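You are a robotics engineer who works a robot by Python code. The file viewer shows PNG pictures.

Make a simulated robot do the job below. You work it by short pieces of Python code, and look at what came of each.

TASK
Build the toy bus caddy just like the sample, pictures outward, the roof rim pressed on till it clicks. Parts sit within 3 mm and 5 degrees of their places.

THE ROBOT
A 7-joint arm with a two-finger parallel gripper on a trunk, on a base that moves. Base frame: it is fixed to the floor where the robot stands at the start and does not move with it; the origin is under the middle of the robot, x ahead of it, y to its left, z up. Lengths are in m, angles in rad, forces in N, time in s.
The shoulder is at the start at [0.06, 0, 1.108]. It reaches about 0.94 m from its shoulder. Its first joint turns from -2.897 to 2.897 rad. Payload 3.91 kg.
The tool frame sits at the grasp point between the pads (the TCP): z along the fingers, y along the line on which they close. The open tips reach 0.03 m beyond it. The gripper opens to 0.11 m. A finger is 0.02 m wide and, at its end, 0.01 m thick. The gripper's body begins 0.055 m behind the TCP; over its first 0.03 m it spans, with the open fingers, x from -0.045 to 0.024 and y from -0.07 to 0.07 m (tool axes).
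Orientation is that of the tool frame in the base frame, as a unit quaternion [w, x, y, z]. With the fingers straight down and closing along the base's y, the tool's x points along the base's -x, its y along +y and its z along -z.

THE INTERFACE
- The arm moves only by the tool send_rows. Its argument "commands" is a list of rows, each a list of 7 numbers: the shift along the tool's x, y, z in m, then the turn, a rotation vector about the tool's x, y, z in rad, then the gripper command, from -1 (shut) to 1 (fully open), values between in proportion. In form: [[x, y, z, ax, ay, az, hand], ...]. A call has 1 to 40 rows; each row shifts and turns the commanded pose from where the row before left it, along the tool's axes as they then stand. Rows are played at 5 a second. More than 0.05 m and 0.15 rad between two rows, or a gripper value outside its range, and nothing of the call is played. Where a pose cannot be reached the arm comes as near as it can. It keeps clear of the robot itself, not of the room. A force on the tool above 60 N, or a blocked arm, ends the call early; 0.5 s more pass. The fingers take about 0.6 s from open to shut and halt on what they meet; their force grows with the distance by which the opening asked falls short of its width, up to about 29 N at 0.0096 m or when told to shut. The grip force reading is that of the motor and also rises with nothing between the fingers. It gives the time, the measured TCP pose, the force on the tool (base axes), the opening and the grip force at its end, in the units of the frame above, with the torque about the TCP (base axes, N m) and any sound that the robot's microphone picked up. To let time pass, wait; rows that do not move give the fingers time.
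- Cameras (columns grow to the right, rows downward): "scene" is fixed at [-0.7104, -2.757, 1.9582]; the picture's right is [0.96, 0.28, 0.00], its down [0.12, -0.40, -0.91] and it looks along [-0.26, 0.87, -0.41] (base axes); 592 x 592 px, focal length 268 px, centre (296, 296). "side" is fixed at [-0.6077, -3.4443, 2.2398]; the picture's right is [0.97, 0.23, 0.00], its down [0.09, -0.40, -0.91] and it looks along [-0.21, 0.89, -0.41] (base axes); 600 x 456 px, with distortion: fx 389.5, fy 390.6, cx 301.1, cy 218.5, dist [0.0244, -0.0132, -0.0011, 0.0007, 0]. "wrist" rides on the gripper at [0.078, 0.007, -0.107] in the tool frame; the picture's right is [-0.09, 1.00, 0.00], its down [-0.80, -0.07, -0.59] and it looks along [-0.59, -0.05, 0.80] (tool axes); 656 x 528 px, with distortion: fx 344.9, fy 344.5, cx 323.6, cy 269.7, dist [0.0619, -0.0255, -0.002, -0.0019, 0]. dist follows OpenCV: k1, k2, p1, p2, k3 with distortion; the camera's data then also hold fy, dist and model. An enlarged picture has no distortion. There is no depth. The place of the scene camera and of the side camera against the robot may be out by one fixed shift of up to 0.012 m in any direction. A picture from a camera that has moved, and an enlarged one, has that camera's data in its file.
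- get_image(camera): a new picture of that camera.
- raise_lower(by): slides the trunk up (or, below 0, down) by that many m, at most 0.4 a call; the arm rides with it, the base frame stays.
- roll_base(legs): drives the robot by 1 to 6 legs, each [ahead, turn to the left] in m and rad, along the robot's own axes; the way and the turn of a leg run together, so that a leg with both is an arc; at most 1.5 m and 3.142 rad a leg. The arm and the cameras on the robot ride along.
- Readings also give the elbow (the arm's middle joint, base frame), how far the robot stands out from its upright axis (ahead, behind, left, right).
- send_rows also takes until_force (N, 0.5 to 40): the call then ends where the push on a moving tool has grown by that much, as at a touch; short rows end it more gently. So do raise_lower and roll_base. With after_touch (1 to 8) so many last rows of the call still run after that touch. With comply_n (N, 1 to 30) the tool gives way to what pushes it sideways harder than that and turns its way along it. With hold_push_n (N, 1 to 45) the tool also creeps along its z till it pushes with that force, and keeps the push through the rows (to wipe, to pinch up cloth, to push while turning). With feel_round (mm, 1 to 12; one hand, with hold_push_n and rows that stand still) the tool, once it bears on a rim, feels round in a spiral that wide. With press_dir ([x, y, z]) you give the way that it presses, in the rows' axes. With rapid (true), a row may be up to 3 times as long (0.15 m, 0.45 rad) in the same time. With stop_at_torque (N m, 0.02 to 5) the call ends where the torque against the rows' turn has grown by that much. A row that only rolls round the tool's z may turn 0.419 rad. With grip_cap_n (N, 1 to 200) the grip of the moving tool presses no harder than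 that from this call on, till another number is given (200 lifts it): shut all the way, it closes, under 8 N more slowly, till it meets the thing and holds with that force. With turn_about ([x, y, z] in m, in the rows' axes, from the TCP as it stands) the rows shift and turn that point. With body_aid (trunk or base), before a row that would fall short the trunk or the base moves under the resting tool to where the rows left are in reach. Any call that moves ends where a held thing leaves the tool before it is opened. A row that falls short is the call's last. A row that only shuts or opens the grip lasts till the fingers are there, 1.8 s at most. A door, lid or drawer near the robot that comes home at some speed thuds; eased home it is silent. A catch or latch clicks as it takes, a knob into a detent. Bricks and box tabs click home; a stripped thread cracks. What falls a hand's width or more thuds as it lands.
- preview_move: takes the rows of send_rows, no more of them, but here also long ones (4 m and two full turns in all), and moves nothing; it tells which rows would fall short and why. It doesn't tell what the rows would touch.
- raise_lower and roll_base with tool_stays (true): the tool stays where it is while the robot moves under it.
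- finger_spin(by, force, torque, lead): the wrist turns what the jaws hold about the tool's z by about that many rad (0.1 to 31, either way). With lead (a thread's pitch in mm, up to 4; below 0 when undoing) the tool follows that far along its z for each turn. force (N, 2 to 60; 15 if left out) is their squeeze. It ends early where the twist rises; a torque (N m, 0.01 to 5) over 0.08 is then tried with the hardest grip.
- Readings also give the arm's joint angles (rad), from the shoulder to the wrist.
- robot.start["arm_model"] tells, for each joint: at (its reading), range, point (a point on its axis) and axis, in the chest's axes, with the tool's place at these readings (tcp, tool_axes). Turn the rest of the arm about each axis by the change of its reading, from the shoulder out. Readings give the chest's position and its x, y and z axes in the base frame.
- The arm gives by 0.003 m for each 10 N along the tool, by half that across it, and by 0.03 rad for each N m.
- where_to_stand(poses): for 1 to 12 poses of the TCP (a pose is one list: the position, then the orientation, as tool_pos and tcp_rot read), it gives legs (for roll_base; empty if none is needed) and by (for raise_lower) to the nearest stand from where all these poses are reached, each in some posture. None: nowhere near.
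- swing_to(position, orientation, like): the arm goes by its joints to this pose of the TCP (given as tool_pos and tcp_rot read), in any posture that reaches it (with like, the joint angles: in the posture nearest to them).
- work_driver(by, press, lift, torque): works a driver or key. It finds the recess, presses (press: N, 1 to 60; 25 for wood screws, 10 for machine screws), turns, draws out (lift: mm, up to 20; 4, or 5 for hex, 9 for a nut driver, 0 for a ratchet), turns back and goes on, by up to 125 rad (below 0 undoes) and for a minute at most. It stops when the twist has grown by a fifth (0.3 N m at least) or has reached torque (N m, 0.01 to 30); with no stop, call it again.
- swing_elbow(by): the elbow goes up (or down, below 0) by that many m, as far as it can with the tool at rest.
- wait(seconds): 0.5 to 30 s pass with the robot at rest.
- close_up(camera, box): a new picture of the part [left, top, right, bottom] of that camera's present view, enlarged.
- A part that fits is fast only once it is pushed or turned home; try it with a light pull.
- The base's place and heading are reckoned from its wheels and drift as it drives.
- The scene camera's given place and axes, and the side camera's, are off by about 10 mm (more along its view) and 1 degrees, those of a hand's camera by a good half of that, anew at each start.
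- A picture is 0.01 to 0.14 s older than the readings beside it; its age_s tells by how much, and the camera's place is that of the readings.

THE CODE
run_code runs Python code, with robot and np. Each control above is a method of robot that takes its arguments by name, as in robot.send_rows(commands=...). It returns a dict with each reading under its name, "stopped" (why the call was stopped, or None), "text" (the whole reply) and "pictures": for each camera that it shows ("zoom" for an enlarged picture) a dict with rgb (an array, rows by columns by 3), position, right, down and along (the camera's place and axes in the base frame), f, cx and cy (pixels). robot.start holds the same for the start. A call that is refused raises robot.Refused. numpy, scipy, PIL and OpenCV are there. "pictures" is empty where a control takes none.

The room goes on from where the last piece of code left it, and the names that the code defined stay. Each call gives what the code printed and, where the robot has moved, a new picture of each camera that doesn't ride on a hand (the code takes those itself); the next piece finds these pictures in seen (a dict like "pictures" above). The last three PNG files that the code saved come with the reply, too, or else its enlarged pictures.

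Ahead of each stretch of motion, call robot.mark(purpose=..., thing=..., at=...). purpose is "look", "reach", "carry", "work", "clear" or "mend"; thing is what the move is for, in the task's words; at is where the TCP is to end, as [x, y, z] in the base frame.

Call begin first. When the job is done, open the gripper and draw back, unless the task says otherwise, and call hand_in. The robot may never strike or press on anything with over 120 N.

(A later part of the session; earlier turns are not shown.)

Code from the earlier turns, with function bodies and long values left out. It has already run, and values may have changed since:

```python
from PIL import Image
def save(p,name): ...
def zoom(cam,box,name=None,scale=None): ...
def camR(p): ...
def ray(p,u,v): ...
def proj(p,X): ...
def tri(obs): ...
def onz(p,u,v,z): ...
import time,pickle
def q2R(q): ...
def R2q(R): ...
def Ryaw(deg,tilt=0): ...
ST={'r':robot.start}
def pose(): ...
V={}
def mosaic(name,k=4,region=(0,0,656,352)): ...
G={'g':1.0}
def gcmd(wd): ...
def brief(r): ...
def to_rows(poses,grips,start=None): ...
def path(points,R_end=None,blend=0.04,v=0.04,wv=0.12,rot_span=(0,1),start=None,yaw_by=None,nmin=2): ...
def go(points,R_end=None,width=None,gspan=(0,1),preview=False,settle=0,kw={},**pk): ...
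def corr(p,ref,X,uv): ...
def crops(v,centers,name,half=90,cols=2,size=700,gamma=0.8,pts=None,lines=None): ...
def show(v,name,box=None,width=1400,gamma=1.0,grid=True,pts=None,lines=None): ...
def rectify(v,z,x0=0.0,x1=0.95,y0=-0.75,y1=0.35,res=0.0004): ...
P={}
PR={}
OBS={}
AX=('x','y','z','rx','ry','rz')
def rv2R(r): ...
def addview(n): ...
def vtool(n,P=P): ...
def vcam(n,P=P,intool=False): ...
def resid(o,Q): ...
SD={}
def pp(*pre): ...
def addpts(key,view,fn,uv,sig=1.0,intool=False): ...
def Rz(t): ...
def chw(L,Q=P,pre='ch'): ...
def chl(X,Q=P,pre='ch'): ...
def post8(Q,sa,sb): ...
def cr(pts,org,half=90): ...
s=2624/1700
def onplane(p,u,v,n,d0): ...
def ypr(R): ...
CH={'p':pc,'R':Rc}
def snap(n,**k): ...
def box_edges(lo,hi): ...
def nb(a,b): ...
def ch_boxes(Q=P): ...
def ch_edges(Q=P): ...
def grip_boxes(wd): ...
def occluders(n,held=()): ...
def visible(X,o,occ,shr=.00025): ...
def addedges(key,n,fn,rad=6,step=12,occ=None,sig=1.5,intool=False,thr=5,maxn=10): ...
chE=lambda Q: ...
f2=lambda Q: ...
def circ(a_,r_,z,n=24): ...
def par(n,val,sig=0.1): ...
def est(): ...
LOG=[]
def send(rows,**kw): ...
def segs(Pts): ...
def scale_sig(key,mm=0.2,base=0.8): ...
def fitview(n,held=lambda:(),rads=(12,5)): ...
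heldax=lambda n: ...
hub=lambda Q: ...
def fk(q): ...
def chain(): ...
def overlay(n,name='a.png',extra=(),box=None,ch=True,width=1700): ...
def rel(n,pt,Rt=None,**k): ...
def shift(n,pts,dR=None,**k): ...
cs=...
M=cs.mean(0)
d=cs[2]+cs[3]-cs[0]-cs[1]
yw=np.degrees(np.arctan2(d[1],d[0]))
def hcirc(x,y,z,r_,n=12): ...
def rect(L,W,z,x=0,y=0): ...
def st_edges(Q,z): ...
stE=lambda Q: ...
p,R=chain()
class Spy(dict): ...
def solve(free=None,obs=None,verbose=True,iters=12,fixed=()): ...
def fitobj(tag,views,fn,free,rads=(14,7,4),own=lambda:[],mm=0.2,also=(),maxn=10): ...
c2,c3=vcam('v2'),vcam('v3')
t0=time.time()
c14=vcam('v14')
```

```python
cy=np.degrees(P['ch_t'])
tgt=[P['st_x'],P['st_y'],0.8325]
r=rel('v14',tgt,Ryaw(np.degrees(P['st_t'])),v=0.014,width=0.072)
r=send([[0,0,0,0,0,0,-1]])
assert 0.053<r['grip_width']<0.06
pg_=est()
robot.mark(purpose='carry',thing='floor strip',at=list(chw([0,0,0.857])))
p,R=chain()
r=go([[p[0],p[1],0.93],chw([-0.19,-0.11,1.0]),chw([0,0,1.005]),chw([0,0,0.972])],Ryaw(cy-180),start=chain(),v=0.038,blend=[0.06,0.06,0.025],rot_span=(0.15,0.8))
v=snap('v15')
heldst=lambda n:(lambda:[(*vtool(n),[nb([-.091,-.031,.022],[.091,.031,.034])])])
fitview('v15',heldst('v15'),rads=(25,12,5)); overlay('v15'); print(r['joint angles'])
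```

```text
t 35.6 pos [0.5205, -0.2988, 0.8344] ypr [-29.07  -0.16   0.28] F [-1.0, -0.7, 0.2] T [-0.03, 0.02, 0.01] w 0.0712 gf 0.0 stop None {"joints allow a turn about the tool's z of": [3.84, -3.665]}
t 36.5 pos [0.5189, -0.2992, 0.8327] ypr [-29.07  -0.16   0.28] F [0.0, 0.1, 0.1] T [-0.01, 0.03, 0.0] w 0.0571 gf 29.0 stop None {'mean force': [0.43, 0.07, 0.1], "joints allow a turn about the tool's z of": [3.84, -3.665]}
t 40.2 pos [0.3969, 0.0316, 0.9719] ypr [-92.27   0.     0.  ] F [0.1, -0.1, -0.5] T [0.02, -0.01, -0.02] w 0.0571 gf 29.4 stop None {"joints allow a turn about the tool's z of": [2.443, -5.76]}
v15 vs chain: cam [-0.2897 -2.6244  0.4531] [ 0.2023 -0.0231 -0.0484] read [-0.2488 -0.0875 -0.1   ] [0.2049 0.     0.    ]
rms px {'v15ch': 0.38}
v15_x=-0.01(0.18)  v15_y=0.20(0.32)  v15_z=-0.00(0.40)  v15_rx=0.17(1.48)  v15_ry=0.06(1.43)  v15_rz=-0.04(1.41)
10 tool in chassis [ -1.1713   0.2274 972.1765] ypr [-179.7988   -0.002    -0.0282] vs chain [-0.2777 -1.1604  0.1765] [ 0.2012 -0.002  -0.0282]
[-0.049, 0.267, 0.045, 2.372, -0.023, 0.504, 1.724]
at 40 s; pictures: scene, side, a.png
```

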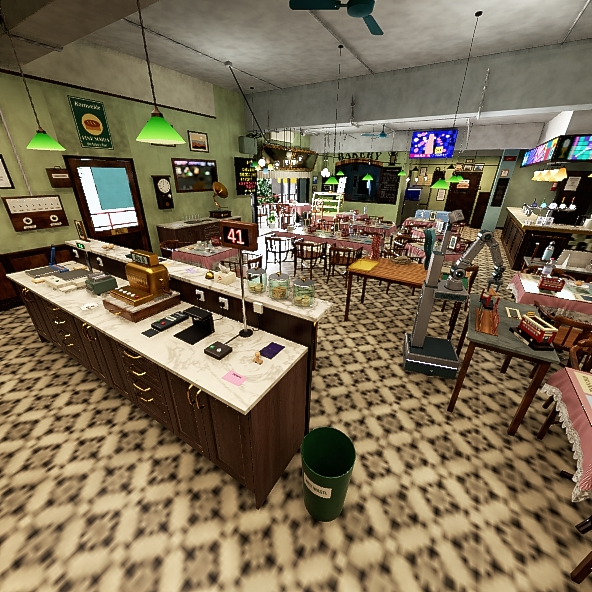

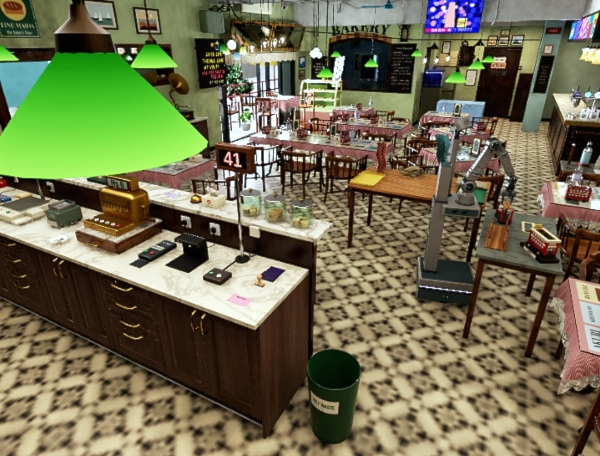

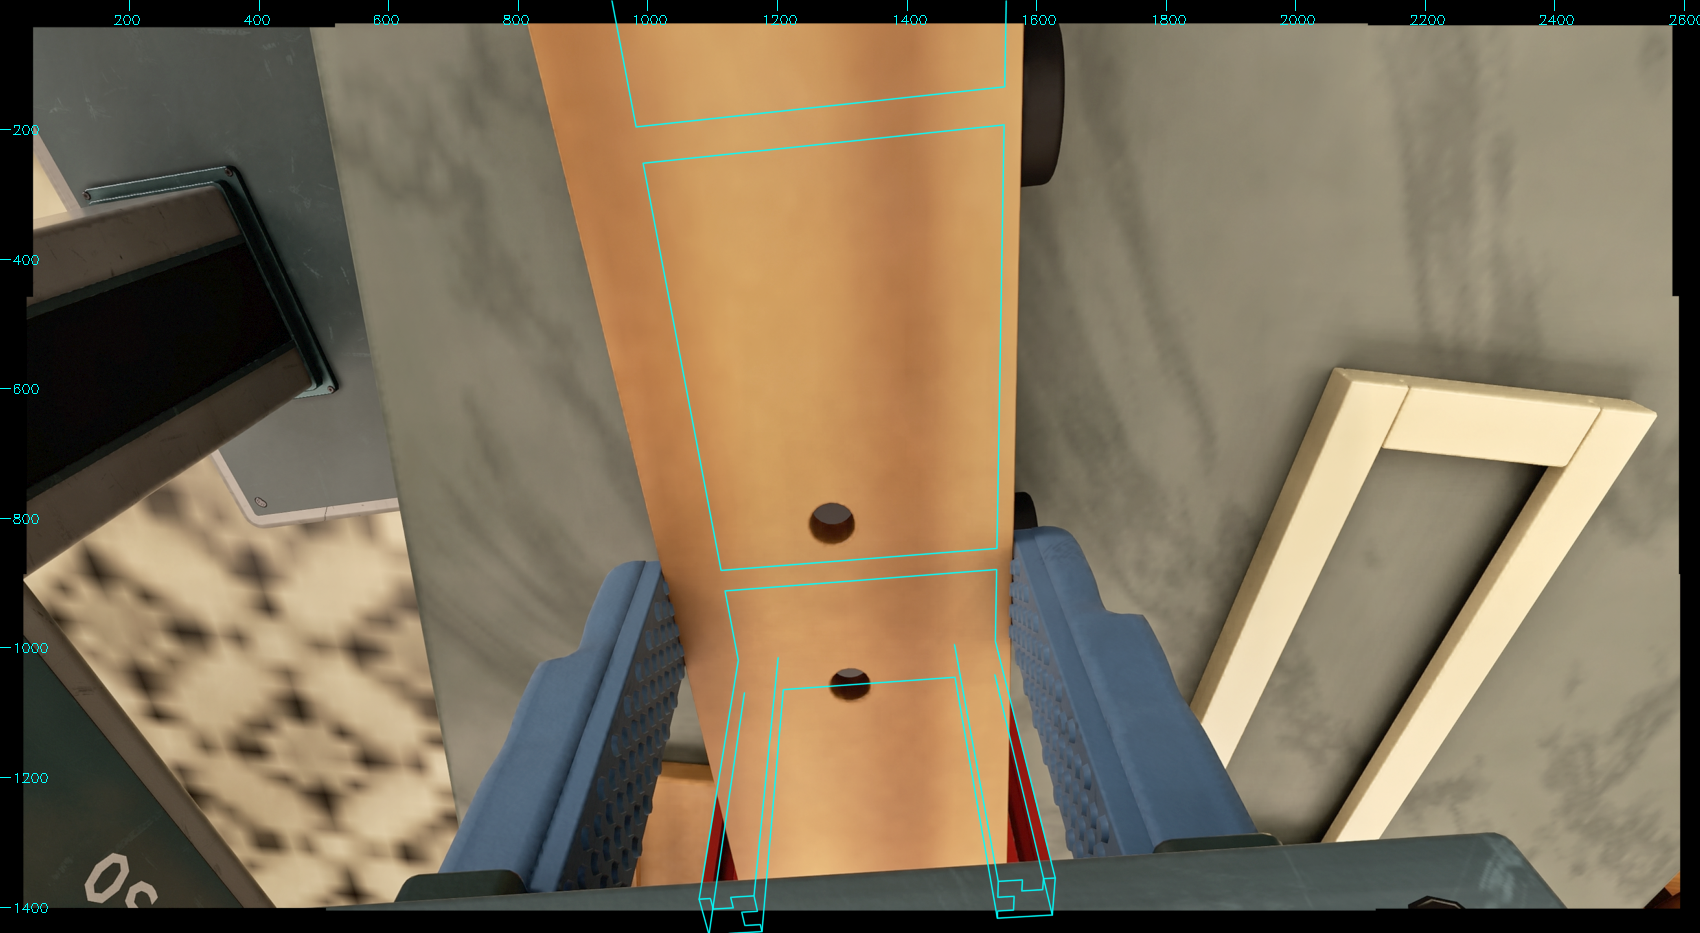

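```python
par('ri_x',.5653);par('ri_y',-.109);par('ri_t',np.radians(-103.5))
for n,val in dict(L=.109,W=.048,l=.091,w=.030,h=.012,hh=.008,ha=.0995,ho=.005,hi=.0025,hL=.029,hl=.0265).items(): par('rd_'+n,val)
def rim_edges(Q,z0):
    zt=z0+Q['rd_h']; zh=zt+Q['rd_hh']
    return np.vstack([rect(Q['rd_L'],Q['rd_W'],zt),rect(Q['rd_l'],Q['rd_w'],zt),rect(Q['rd_L'],Q['rd_W'],z0),rect(Q['rd_ho'],Q['rd_hL'],zh,Q['rd_ha']),rect(Q['rd_hi'],Q['rd_hl'],zh,Q['rd_ha'])])
def rim_boxes(Q,z0):
    zt=z0+Q['rd_h']; zh=zt+Q['rd_hh']; L,W,l,w_,ha,ho,hi,hL,hl=[Q['rd_'+k] for k in 'L W l w ha ho hi hL hl'.split()]; B=[]
    for g in (1,-1): B+=[nb([-L,g*W,z0],[L,g*w_,zt]),nb([g*L,-W,z0],[g*l,W,zt]),nb([ha+g*ho,-hL,zt-.001],[ha+g*hi,hL,zh]),nb([ha-ho,g*hL,zt-.001],[ha+ho,g*hl,zh])]
    return B
riE=lambda Q:chw(rim_edges(Q,Q['z0']),Q,'ri'); riE0=lambda Q:riE(Q)[:12]
riO=lambda:[(np.array([P['ri_x'],P['ri_y'],0]),Rz(P['ri_t']),rim_boxes(P,P['z0']))]
fitobj('ri',['v2','v3'],riE0,['ri_','rd_'],rads=(6,4,3),own=riO)
fitobj('ri',['v5','v11','v14','v15'],riE0,['v5_','v11_','v14_','v15_'],rads=(12,7,5),own=riO,mm=.3,also=['v14st','v15ch','v5p','v11a2'])
solve(verbose=False)
fitobj('ri',['v2','v3','v5','v11','v14','v15'],riE,['rd_'],rads=(4,3),own=riO,mm=.3)
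solve(); pp('he','cd','ch','z0','ri','rd','v15','v14','v11','v5')
overlay('v14',extra=riE(P),box=(1800,0,2624,900),width=900); overlay('v15','b.png',extra=riE(P),box=(1800,500,2624,1400),width=900)
for k in AX: par('hs_'+k,0,.002 if len(k)==1 else .005)
par('hs_z',pg_[0][2]-P['sd_z'],.0007)
def inhand(Q,pre,L): return np.array(L)@rv2R([Q[pre+'_rx'],Q[pre+'_ry'],Q[pre+'_rz']]).T+[Q[pre+'_x'],Q[pre+'_y'],Q[pre+'_z']]
hsE=lambda Q:inhand(Q,'hs',st_edges(Q,0))
for rad in (12,6,4): addedges('hs','v15',hsE,rad=rad,intool=True,maxn=20); solve(['hs_'],['hs'])
pp('hs'); print(PR['hs_z']); del OBS['hs']
p,R=vtool('v15'); print(chl(p)*1e3,ypr(R)-[np.degrees(P['ch_t']),0,0]); print(chl(inhand(P,'hs',[[.016,0,.008],[-.016,0,.008],[.088,0,.008],[-.088,0,.008]])@R.T+p)*1e3)
```

```text
rms px {'v2ri': 0.42, 'v3ri': 0.77}
rms px {'v5ri': 0.9, 'v11ri': 1.99, 'v14ri': 1.83, 'v15ri': 0.71, 'v14st': 0.28, 'v15ch': 0.44, 'v5p': 3.55, 'v11a2': 2.07}
rms px {'v2ri': 0.44, 'v3ri': 0.76, 'v5ri': 0.82, 'v11ri': 1.37, 'v14ri': 0.97, 'v15ri': 0.51}
rms px {'v3posts': 0.49, 'v2posts': 0.46, 'v2base': 0.97, 'v3top': 1.05, 'fing': 0.64, 'v2ch': 0.51, 'v3ch': 0.77, 'v4p': 1.5, 'v2a2': 0.42, 'v4a2': 0.4, 'v5p': 3.77, 'v7ch': 1.0, 'v7peg': 0.67, 'v5hub': 1.89, 'v8ch': 1.19, 'v9ch': 1.19, 'v11a2': 0.94, 'v12ch': 0.85, 'v13ch': 1.09, 'v2st': 0.16, 'v3st': 0.17, 'v14st': 0.28, 'v15ch': 0.29, 'v2ri': 0.43, 'v3ri': 0.76, 'v5ri': 0.83, 'v11ri': 1.34, 'v14ri': 0.98, 'v15ri': 0.51}
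he_x=0.59(0.20)  he_y=0.65(0.13)  he_z=1.08(0.60)  he_rx=1.61(0.54)  he_ry=-5.68(0.59)  he_rz=4.54(0.81)  he_f=-1.91(0.52)
cd_La=104.99(0.08)  cd_Lb=43.87(0.03)  cd_c=9.78(0.03)  cd_d=4.00(0.03)  cd_s1=2.84(0.04)  cd_s2=7.93(0.04)  cd_e1=2.77(0.04)  cd_e2=7.96(0.04)  cd_zt=930.71(0.61)  cd_zc=825.36(0.61)  cd_g1=56.34(0.05)  cd_g2=63.86(0.06)  cd_pa=16.02(0.14)  cd_pz=833.69(0.67)  cd_zg=813.98(0.67)
ch_x=397.10(0.19)  ch_y=31.63(0.14)  ch_t=1527.55(0.75)
z0=800.08(0.63)
ri_x=565.47(0.25)  ri_y=-108.85(0.18)  ri_t=-1808.76(0.86)
rd_L=108.79(0.09)  rd_W=47.73(0.06)  rd_l=90.17(0.08)  rd_w=30.24(0.05)  rd_h=12.55(0.12)  rd_hh=9.13(0.10)  rd_ha=99.56(0.09)  rd_ho=5.04(0.05)  rd_hi=2.69(0.04)  rd_hL=28.79(0.09)  rd_hl=26.19(0.12)
v15_x=-0.05(0.23)  v15_y=0.26(0.28)  v15_z=-0.23(0.32)  v15_rx=0.77(1.10)  v15_ry=0.80(1.04)  v15_rz=-0.89(0.92)
v14_x=-0.34(0.25)  v14_y=-0.76(0.25)  v14_z=0.07(0.20)  v14_rx=0.29(1.10)  v14_ry=-0.03(1.17)  v14_rz=0.51(0.80)
v11_x=-0.33(0.25)  v11_y=-0.26(0.27)  v11_z=0.36(0.30)  v11_rx=0.11(1.46)  v11_ry=0.84(1.34)  v11_rz=0.15(1.24)
v5_x=0.57(0.22)  v5_y=0.36(0.24)  v5_z=-0.17(0.26)  v5_rx=0.06(1.02)  v5_ry=-0.36(1.37)  v5_rz=5.36(1.00)
rms px {'hs': 0.38}
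rms px {'hs': 0.36}
rms px {'hs': 0.36}
hs_x=0.13(0.09)  hs_y=-0.03(0.03)  hs_z=25.07(0.12)  hs_rx=1.06(4.37)  hs_ry=2.19(2.08)  hs_rz=-4.91(0.58)
(0.024772327976573028, 0.0007)
[ -1.049    0.2186 971.9491] [-179.8432    0.0305   -0.072 ]
[[ 15.1156   0.4241 938.9251]
 [-16.8833   0.1795 938.8375]
 [ 87.1132   0.9746 939.1221]
 [-88.881   -0.3709 938.6405]]
at 40 s; pictures: a.png, b.png
```

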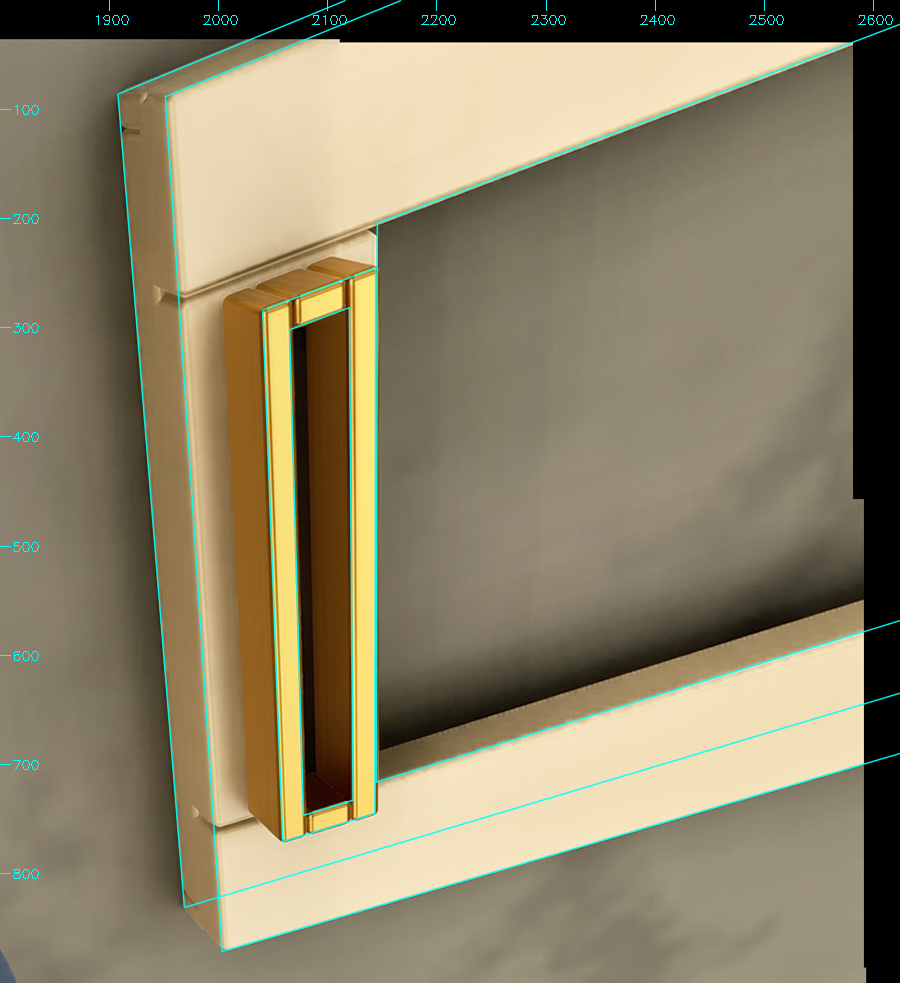

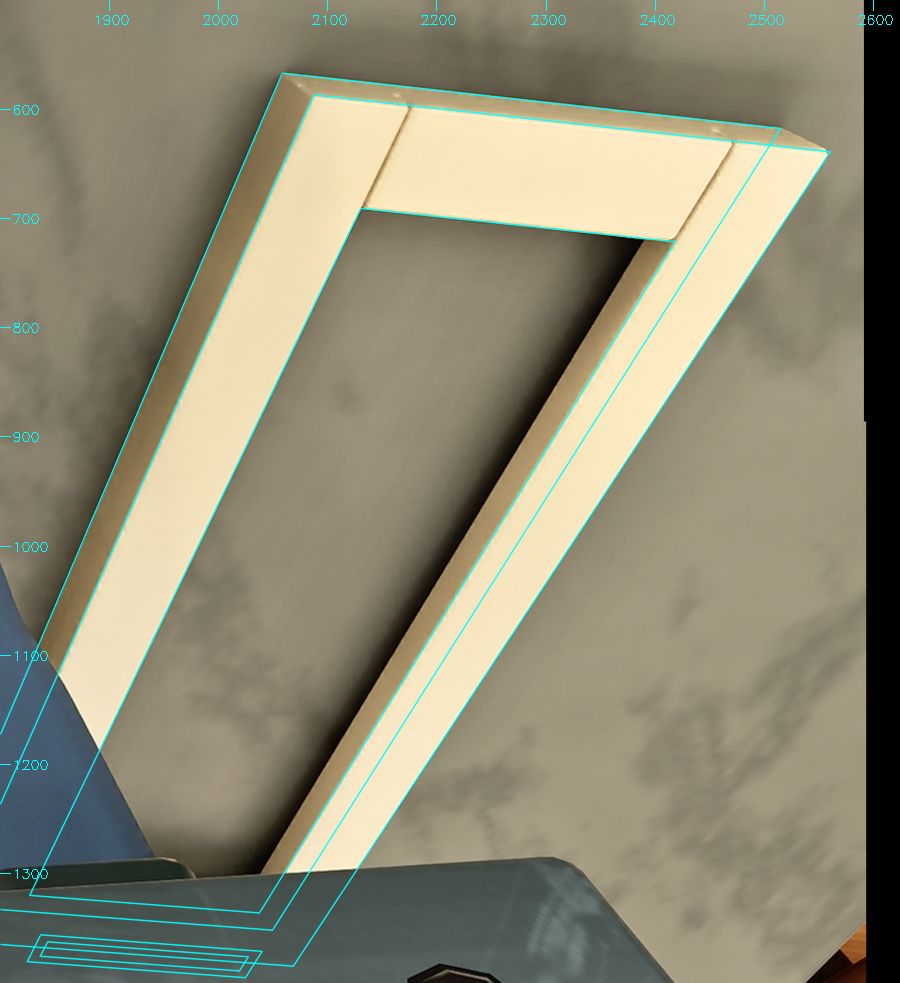

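```python
r=shift('v15',[chw([-0.0001,0,0.968]),chw([-0.0001,0,0.871])],dR=Rz(np.radians(-0.4)),v=0.014,blend=0.002,settle=1)
v=snap('v16'); fitview('v16',heldst('v16'),rads=(20,10,5)); 
fitobj('ri',['v16'],riE,['v16_'],rads=(10,5),own=riO,mm=.3,also=['v16ch'])
overlay('v16',extra=riE(P)); print(r['joint angles']); pp('v16')
p,R=vtool('v16'); print(chl(inhand(P,'hs',[[.016,0,.008],[-.016,0,.008],[.088,0,.008],[-.088,0,.008]])@R.T+p)*1e3)
```

```text
t 42.3 pos [0.3989, 0.0325, 0.8716] ypr [-92.84   0.08  -0.08] F [0.7, 0.5, 0.1] T [0.0, -0.01, 0.0] w 0.0571 gf 28.3 stop None {"joints allow a turn about the tool's z of": [2.443, -5.934]}
v16 vs chain: cam [ 0.1357 -2.0365 -1.0773] [ 0.209   0.1126 -0.0977] read [ 1.4917 -0.1261  0.5491] [ 0.0358  0.079  -0.0831]
rms px {'v16ch': 1.91}
v16_x=-0.77(0.09)  v16_y=0.31(0.07)  v16_z=0.37(0.10)  v16_rx=3.34(1.05)  v16_ry=0.61(1.34)  v16_rz=-0.85(0.67)
74 tool in chassis [  0.2442  -0.3429 871.1527] ypr [-180.3221    0.2853   -0.1346] vs chain [ 0.0408 -0.7711  0.1017] [ 0.0736  0.2853 -0.1346]
rms px {'v16ri': 0.92, 'v16ch': 1.96}
[-0.07, 0.557, 0.028, 2.384, -0.065, 0.202, 1.775]
v16_x=-0.87(0.06)  v16_y=0.36(0.06)  v16_z=0.42(0.09)  v16_rx=2.45(0.96)  v16_ry=-0.88(0.70)  v16_rz=-1.23(0.37)
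[[ 16.5716  -0.1916 838.2462]
 [-15.4277  -0.1568 838.0424]
 [ 88.5701  -0.2699 838.7047]
 [-87.4262  -0.0786 837.5839]]
at 42 s; pictures: scene, side, a.png
```

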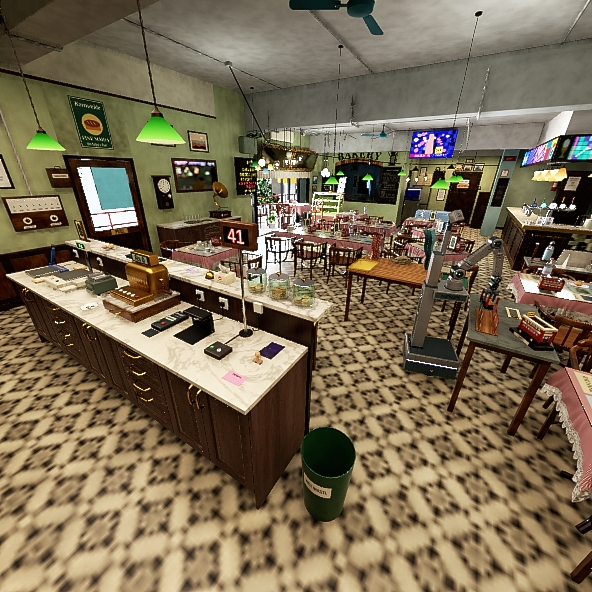

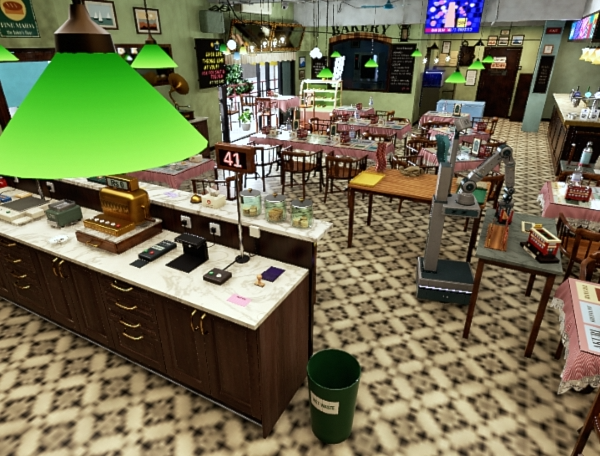

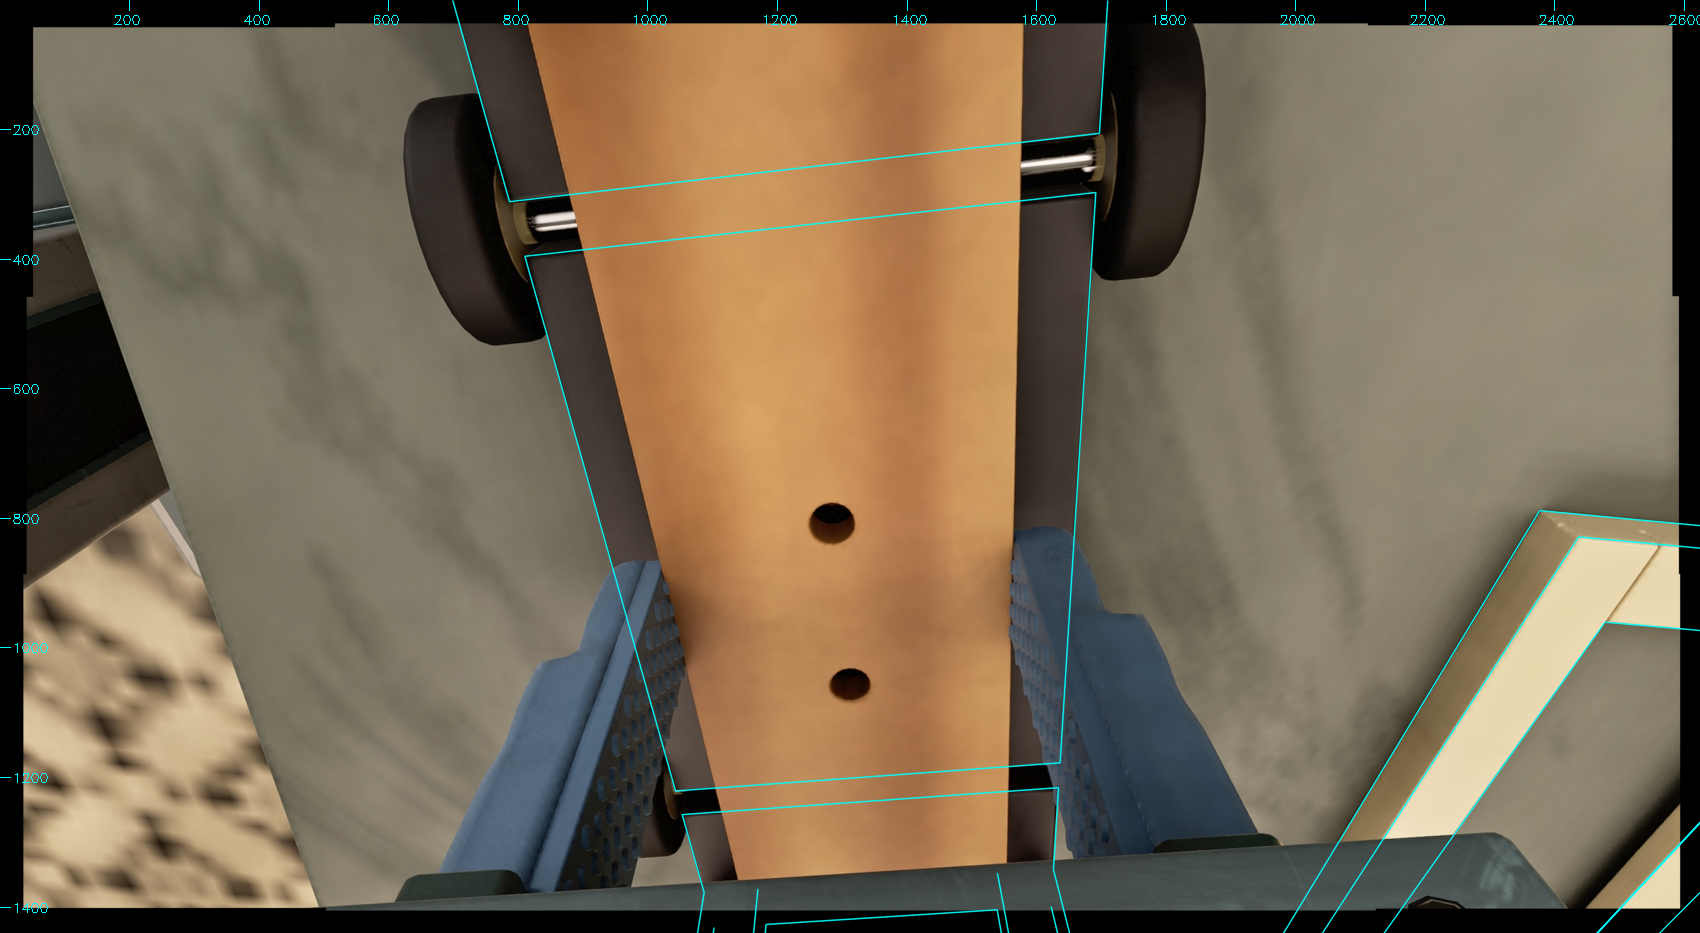

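```python
def send(rows,**kw):
    r=robot.send_rows(commands=rows,**kw); ST['r']=r; G['g']=rows[-1][6]; brief(r)
    for row in rows: CH['p']=CH['p']+CH['R']@row[:3]; CH['R']=CH['R']@rv2R(row[3:6])
    if r['stopped'] or 'hold_push_n' in kw or 'comply_n' in kw: CH['p'],CH['R']=est(); print(r['text'].split('t: ')[0])
    LOG.append(dict(rows=rows,kw=kw,r={k:x for k,x in r.items() if k!='pictures'},chp=CH['p'].copy(),chR=CH['R'].copy()))
    return r
p,R=vtool('v16'); l=chl(p)+[-0.0005,0.00015,0]
r=shift('v16',[chw([l[0],l[1],0.869]),chw([l[0],l[1],0.8555])],v=0.003,blend=0.001,kw=dict(until_force=6),settle=2)
v=snap('v17'); fitview('v17',heldst('v17'),rads=(20,10,5)); overlay('v17'); print(r['text'])
p,R=vtool('v17'); print(chl(inhand(P,'hs',[[.016,0,.008],[-.016,0,.008],[.088,0,.008],[-.088,0,.008]])@R.T+p)*1e3)
```

```text
t 44.4 pos [0.3963, 0.0322, 0.8586] ypr [-92.76  -0.16   0.17] F [-0.5, -0.5, 0.9] T [-0.1, -0.01, -0.03] w 0.0571 gf 28.5 stop stopped in row 8: the force on the tool changed by as much as was asked; the commanded pose now lies on the row's line, as far along as the tool got {"joints allow a turn about the tool's z of": [2.443, -5.934], 'stopped in row 8': "the force on the tool changed by as much as was asked; the commanded pose now lies on the row's line, as far along as the tool got"}

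v17 vs chain: cam [ 0.7785 -0.31   -0.1883] [ 0.0039  0.1077 -0.017 ] read [-0.7785  0.31    0.1883] [-0.004  -0.1077  0.017 ]
rms px {'v17ch': 1.98}
v17_x=0.01(0.08)  v17_y=0.15(0.06)  v17_z=0.58(0.09)  v17_rx=2.77(1.05)  v17_ry=-0.28(1.36)  v17_rz=-1.36(0.76)
68 tool in chassis [  0.4116   0.0207 858.995 ] ypr [-180.3509    0.1087    0.1574] vs chain [0.0146 0.148  0.5833] [-0.0779  0.1591  0.0086]
t: 44.4
tool_pos: [0.3963, 0.0322, 0.8586]
tcp_rot: [0.002, 0.724, 0.69, 0.0]
contact_force: [-0.5, -0.5, 0.9]
torque: [-0.1, -0.01, -0.03]
grip_width: 0.0571
gripper_force: 28.5
joint angles: [-0.08, 0.592, 0.017, 2.384, -0.061, 0.162, 1.775]
elbow: [0.3047, 0.0205, 1.4026]
joints allow a turn about the tool's z of: [2.443, -5.934]
trunk travel left (down, up): [-0.554, 0.056]
robot x, y, heading: [-0.0015, -0.0015, 0.001]
stands out: [0.454, 0.25, 0.258, 0.258]
chest position: [0.0009, 0.0007, 1.1065]
chest axes: [[1.0, 0.0, 0.0], [0.0, 1.0, -0.0001], [0.0, 0.0001, 1.0]]
stopped in row 8: the force on the tool changed by as much as was asked; the commanded pose now lies on the row's line, as far along as the tool got
[[ 16.6216  -0.0495 825.9927]
 [-15.3781  -0.0108 825.8621]
 [ 88.621   -0.1365 826.2865]
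 [-87.3774   0.0761 825.5683]]
at 44 s; pictures: scene, side, a.png
```

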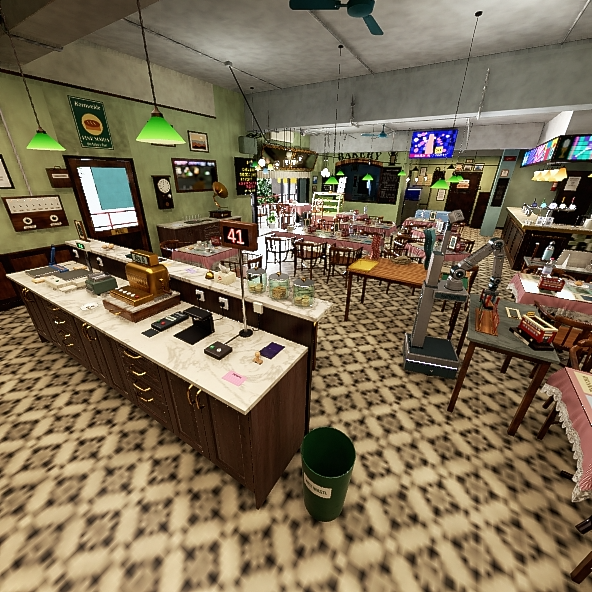

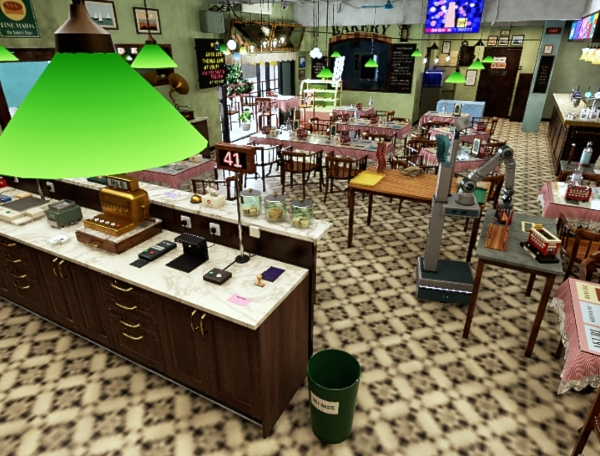

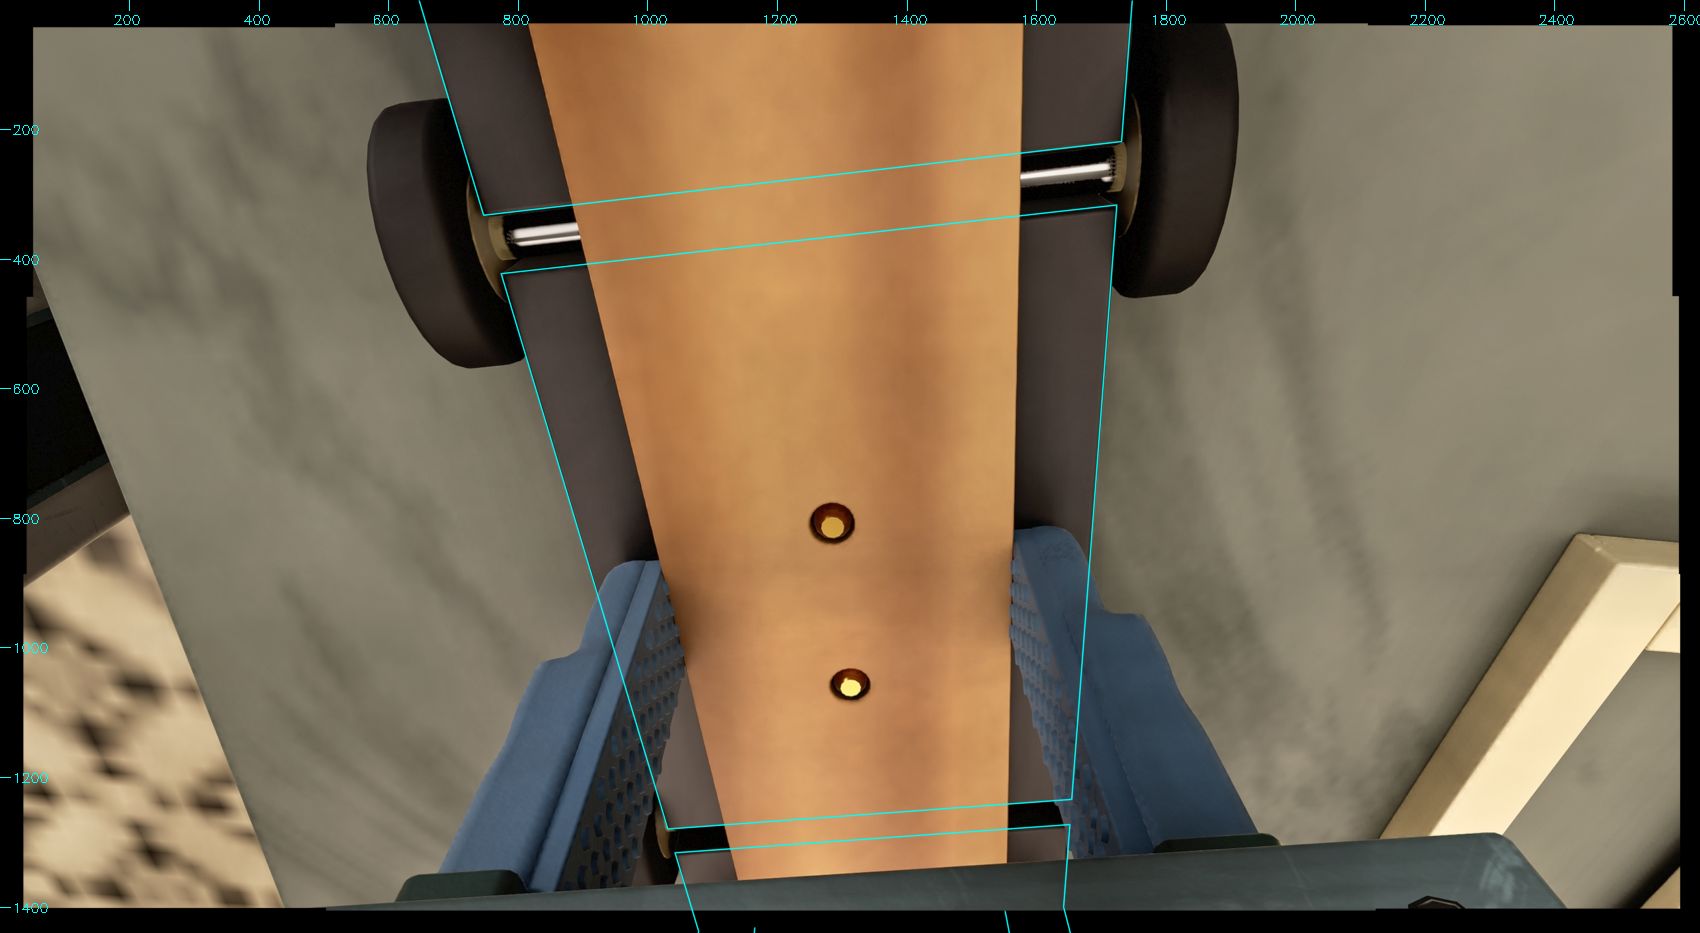

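```python
c0,c1,c2,c3=[vcam(n) for n in ('v0','v1','v2','v3')]
print('A+',tri([(c1,1617*s,686*s),(c2,1173*s,371*s),(c3,141*s,353*s)])); print('A-',tri([(c1,1065*s,731*s),(c2,511*s,444*s)])); print('B+',tri([(c1,978*s,738*s),(c2,406*s,455*s)]))
print('rack c',tri([(c2,1153*s,336*s),(c3,429*s,341*s)]), tri([(c1,385*s,354*s),(c0,552*1.64,623*1.64)]))
print('rail',tri([(c2,1155*s,265*s),(c3,391*s,261*s)]), tri([(c1,409*s,418*s),(c0,559*1.64,671*1.64)]))
crops(V['v1'],[(780,660),(1120,700),(1570,620),(2020,600)],'a.png',half=260)
crops(V['v1'],[(2400,540),(1260,1170),(V['v2'],1120,670),(V['v2'],1465,640)],'b.png',half=120)
```

```text
A+ (array([ 0.3777, -0.1637,  0.9167]), [0.001, 0.0003, 0.0007])
A- (array([ 0.3317, -0.3459,  0.9173]), [0.0006, 0.0006])
B+ (array([ 0.3237, -0.3759,  0.9178]), [0.0005, 0.0005])
rack c (array([ 0.4045, -0.1436,  0.8099]), [0.0001, 0.0001]) (array([ 0.1493, -0.5538,  0.8076]), [0.0004, 0.0004])
rail (array([ 0.3768, -0.1416,  0.8206]), [0.0004, 0.0004]) (array([ 0.1717, -0.5537,  0.819 ]), [0.0002, 0.0002])
at 44 s; pictures: a.png, b.png
```

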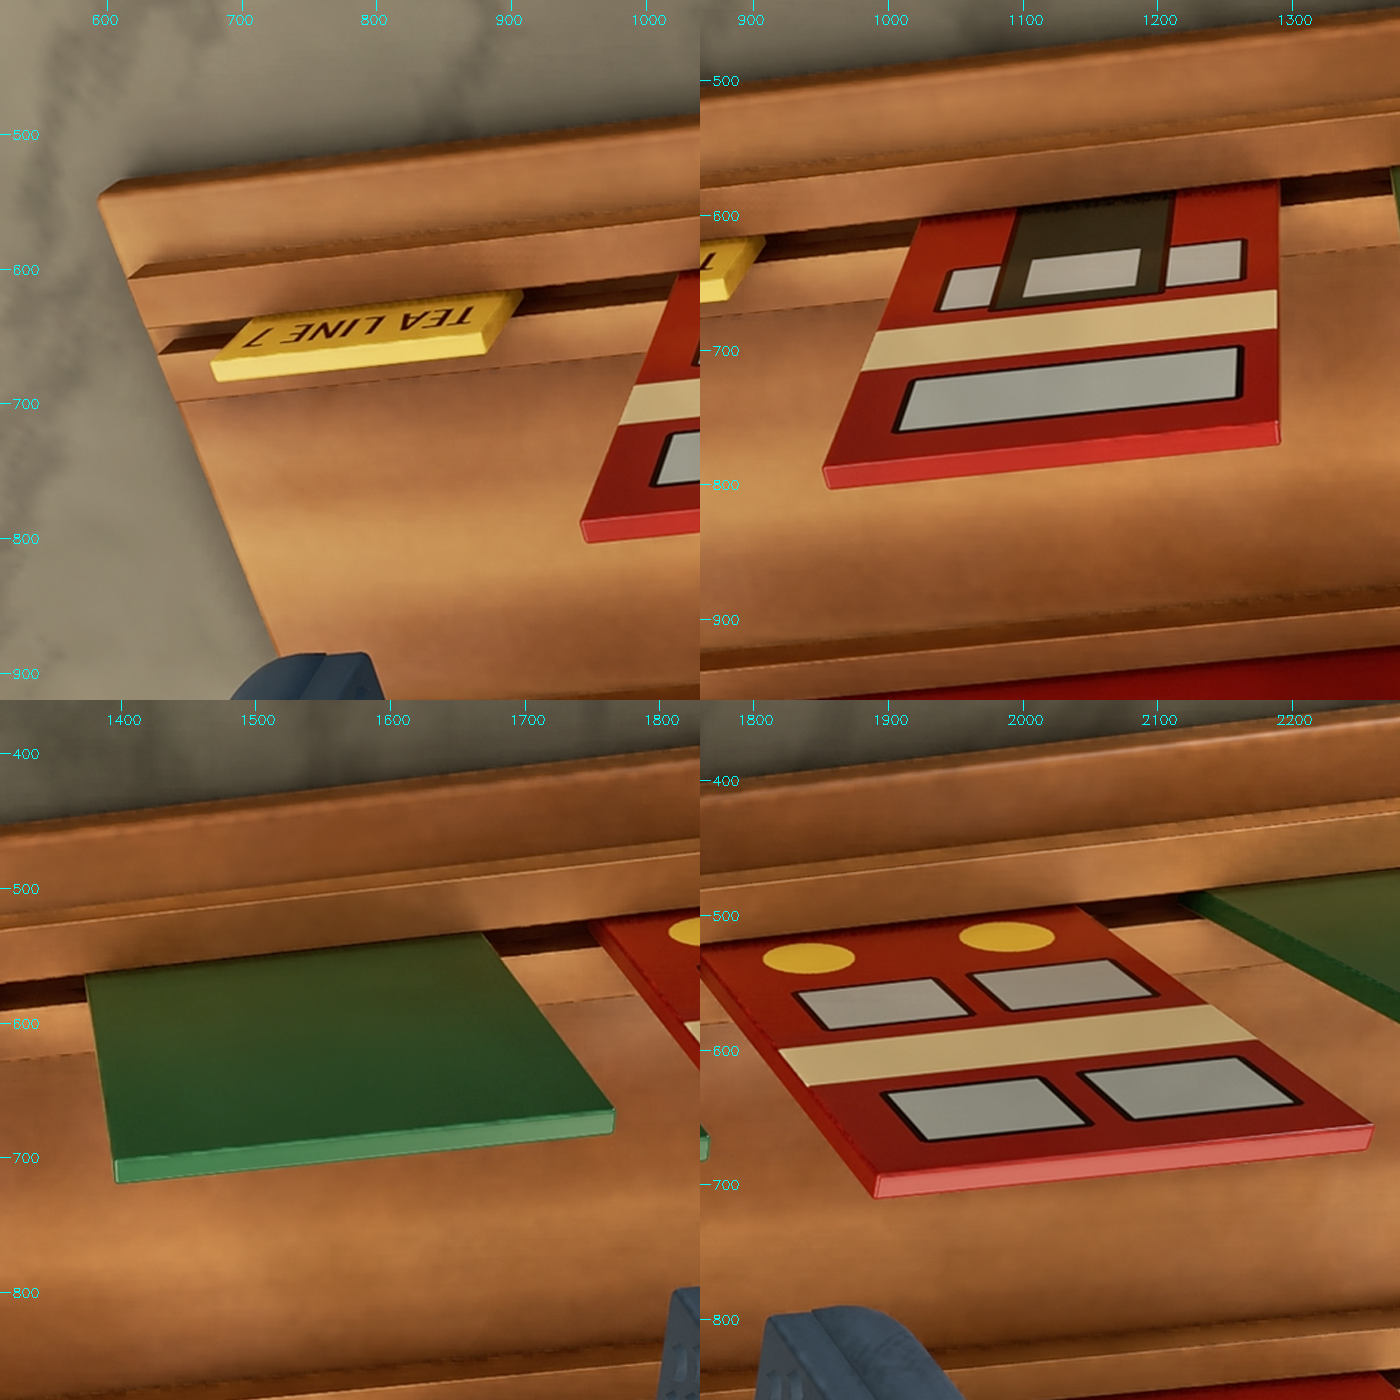

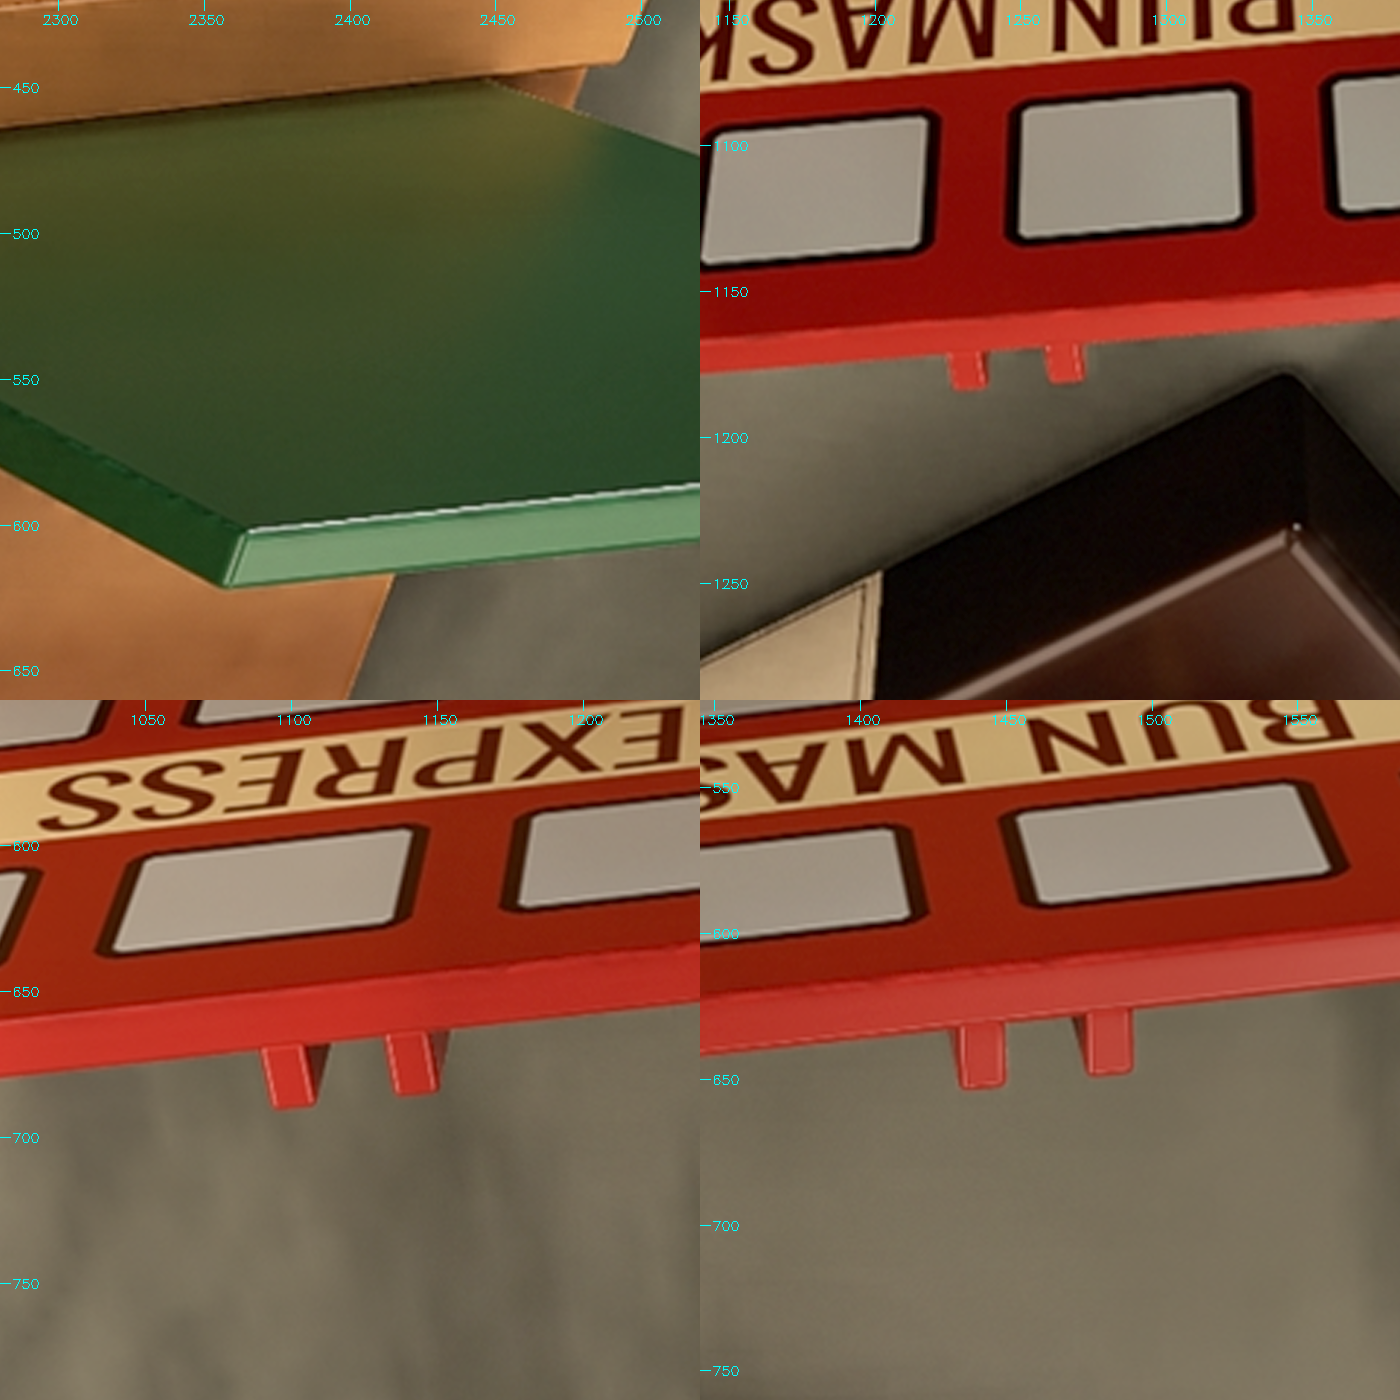

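```python
for n,val in dict(L=.094,T=.002,rc=.032,ri=.0025,ro=.0055,rp=.005).items(): par('Sd_'+n,val)
par('Sd_rz',0.0,.001); par('Sd_H',.105,.002)
for ty,L,H in (('E',.033,.105),('D',.0355,.097),('G',.025,.03)): par(ty+'d_L',L); par(ty+'d_T',.002,.0005); par(ty+'d_H',H,.004)
def pan_edges(Q,ty,full=False):
    L,T,H=Q[ty+'d_L'],Q[ty+'d_T'],Q[ty+'d_H']; h=H if full else H-.016
    E=list(rect(L,T,0))+[[[a_*L,b_*T,0],[a_*L,b_*T,-h]] for a_ in (1,-1) for b_ in (1,-1)]
    if ty=='S':
        rc,ri,ro,rp,rz=[Q['Sd_'+k] for k in ('rc','ri','ro','rp','rz')]
        for a_ in (1,-1):
            for b_ in (1,-1):
                x0,x1=a_*rc+b_*ri,a_*rc+b_*ro
                E+=list(segs(np.array([[x0,-T,-rz],[x0,-T-rp,-rz],[x1,-T-rp,-rz],[x1,-T,-rz]])))
    if full: E+=list(rect(L,T,-H))
    return np.array(E)
def pan_boxes(Q,ty):
    L,T,H=Q[ty+'d_L'],Q[ty+'d_T'],Q[ty+'d_H']; B=[nb([-L,-T,-H],[L,T,0])]
    if ty=='S':
        rc,ri,ro,rp,rz=[Q['Sd_'+k] for k in ('rc','ri','ro','rp','rz')]
        B+=[nb([a_*rc+b_*ri,0,-rz],[a_*rc+b_*ro,-T-rp,-H+.012]) for a_ in (1,-1) for b_ in (1,-1)]
    return B
def pan_pose(Q,pre): return np.array([Q[pre+'_x'],Q[pre+'_y'],Q[pre+'_z']]),Rz(Q[pre+'_t'])@rv2R([Q[pre+'_l'],Q[pre+'_p'],0])
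TY={}
def newpan(pre,ty,pos,t,l=0,zsig=.003):
    TY[pre]=ty; par(pre+'_x',pos[0]);par(pre+'_y',pos[1]);par(pre+'_z',pos[2],zsig);par(pre+'_t',t,.03);par(pre+'_l',l,.05);par(pre+'_p',0,.0007)
def panE(pre):
    def f(Q): p,R=pan_pose(Q,pre); return pan_edges(Q,TY[pre])@R.T+p
    return f
def panO(*pres): return lambda:[(*pan_pose(P,pre),pan_boxes(P,TY[pre])) for pre in pres]
rt=np.radians(75.85); rd=np.array([np.cos(rt),np.sin(rt),0]); rn=np.array([-rd[1],rd[0],0])
newpan('pA','S',np.array([.3547,-.2548,.917])-rn*.002,rt); newpan('pB','S',np.array([.3237,-.3759,.917])-rd*.094-rn*.002,rt)
fitobj('pA',['v2','v3'],panE('pA'),['pA_','Sd_'],rads=(6,4,3),own=panO('pA'))
fitobj('pA',['v1'],panE('pA'),['v1_'],rads=(6,4,3),own=panO('pA'))
fitobj('pB',['v1','v2'],panE('pB'),['pB_'],rads=(6,4,3),own=panO('pB'))
solve(verbose=False); pp('pA','pB','Sd','v1_')
c1=vcam('v1')
for pre,ty,z,a_,b_ in [('pR','E',.917,(954,794),(1290,761)),('pD','D',.909,(1395,710),(1767,671)),('pF','E',.917,(1890,701),(2260,664)),('pG','G',.840,(679,675),(881,655))]:
    A,B=onz(c1,*a_,z),onz(c1,*b_,z); print(pre,(A+B)/2,np.linalg.norm(A-B),np.degrees(np.arctan2(*(B-A)[1::-1])),((A+B)/2)@rn); newpan(pre,ty,(A+B)/2,rt,zsig=.006)
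A=onz(c1,2359,611,.909); newpan('pE','D',A+rd*.0355,rt,zsig=.006); print(A+rd*.0355,A@rn)
for a_,b_ in [((1024,601),(1290,573)),((1372,562),(1669,531)),((1755,523),(2040,493)),((708,635),(907,613))]:
    A,B=onz(c1,*a_,.82),onz(c1,*b_,.82); print((A+B)/2@rd,np.linalg.norm(A-B),A@rn)
print([pan_pose(P,k)[0]@rd for k in ('pR','pD','pF','pG')])
for k,ps,dz in [('pA',-104,0),('pB',-104,0),('pF',76,0),('pR',-104,0),('pD',76,0),('pE',76,0),('pG',76,.015)]:
    p=pan_pose(P,k)[0]; w_=robot.where_to_stand(poses=[[*map(float,p+[0,0,dz+h]),*R2q(Ryaw(ps))] for h in (0,.06,.14)]); print(k,w_['text'])
```

```text
rms px {'v2pA': 0.74, 'v3pA': 0.87}
rms px {'v1pA': 1.23}
rms px {'v1pB': 0.72, 'v2pB': 1.03}
pA_x=355.85(0.24)  pA_y=-255.13(0.21)  pA_z=916.76(0.60)  pA_t=1323.77(0.94)  pA_l=-5.26(2.77)  pA_p=0.01(0.65)
pB_x=301.85(0.37)  pB_y=-468.12(0.35)  pB_z=916.96(0.65)  pB_t=1323.59(1.37)  pB_l=-5.55(3.42)  pB_p=-0.19(0.68)
Sd_L=94.23(0.10)  Sd_T=1.70(0.03)  Sd_rc=31.99(0.08)  Sd_ri=2.62(0.09)  Sd_ro=5.43(0.09)  Sd_rp=4.49(0.38)  Sd_rz=0.43(0.34)  Sd_H=105.00(2.00)
v1_x=-0.16(0.31)  v1_y=-0.04(0.31)  v1_z=-0.33(0.28)  v1_rx=-1.52(0.98)  v1_ry=0.80(1.27)  v1_rz=-0.86(0.85)
pR [ 0.2101 -0.4238  0.917 ] 0.06601827571132451 75.65408738433288 -0.3073049185598711
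pD [ 0.2274 -0.336   0.909 ] 0.07085388284584522 75.93327758092998 -0.30260107421669585
pF [ 0.2541 -0.2504  0.917 ] 0.0663910107006011 75.76183580390432 -0.30764233871902247
pG [ 0.1841 -0.511   0.84  ] 0.050146713238760514 75.30345145273908 -0.30348792169415495
[ 0.2712 -0.1628  0.909 ] -0.3027902261304455
-0.35970355474814353 0.06658104474785051 -0.30073883768897947
-0.2702887068815672 0.0717845347483137 -0.3006333719935157
-0.18066963314965795 0.06656863951753672 -0.30143916895777384
-0.44858560651097584 0.05158495674506203 -0.30048990346372967
[np.float64(-0.3596018255552658), np.float64(-0.2702071374431021), np.float64(-0.18066236101523223), np.float64(-0.45051016751452977)]
pA legs: []
by: 0.0
pB legs: []
by: 0.0
pF legs: []
by: 0.0
pR legs: []
by: 0.0
pD legs: []
by: 0.0
pE legs: []
by: -0.1
pG legs: []
by: 0.0
at 44 s; pictures: scene, side
```

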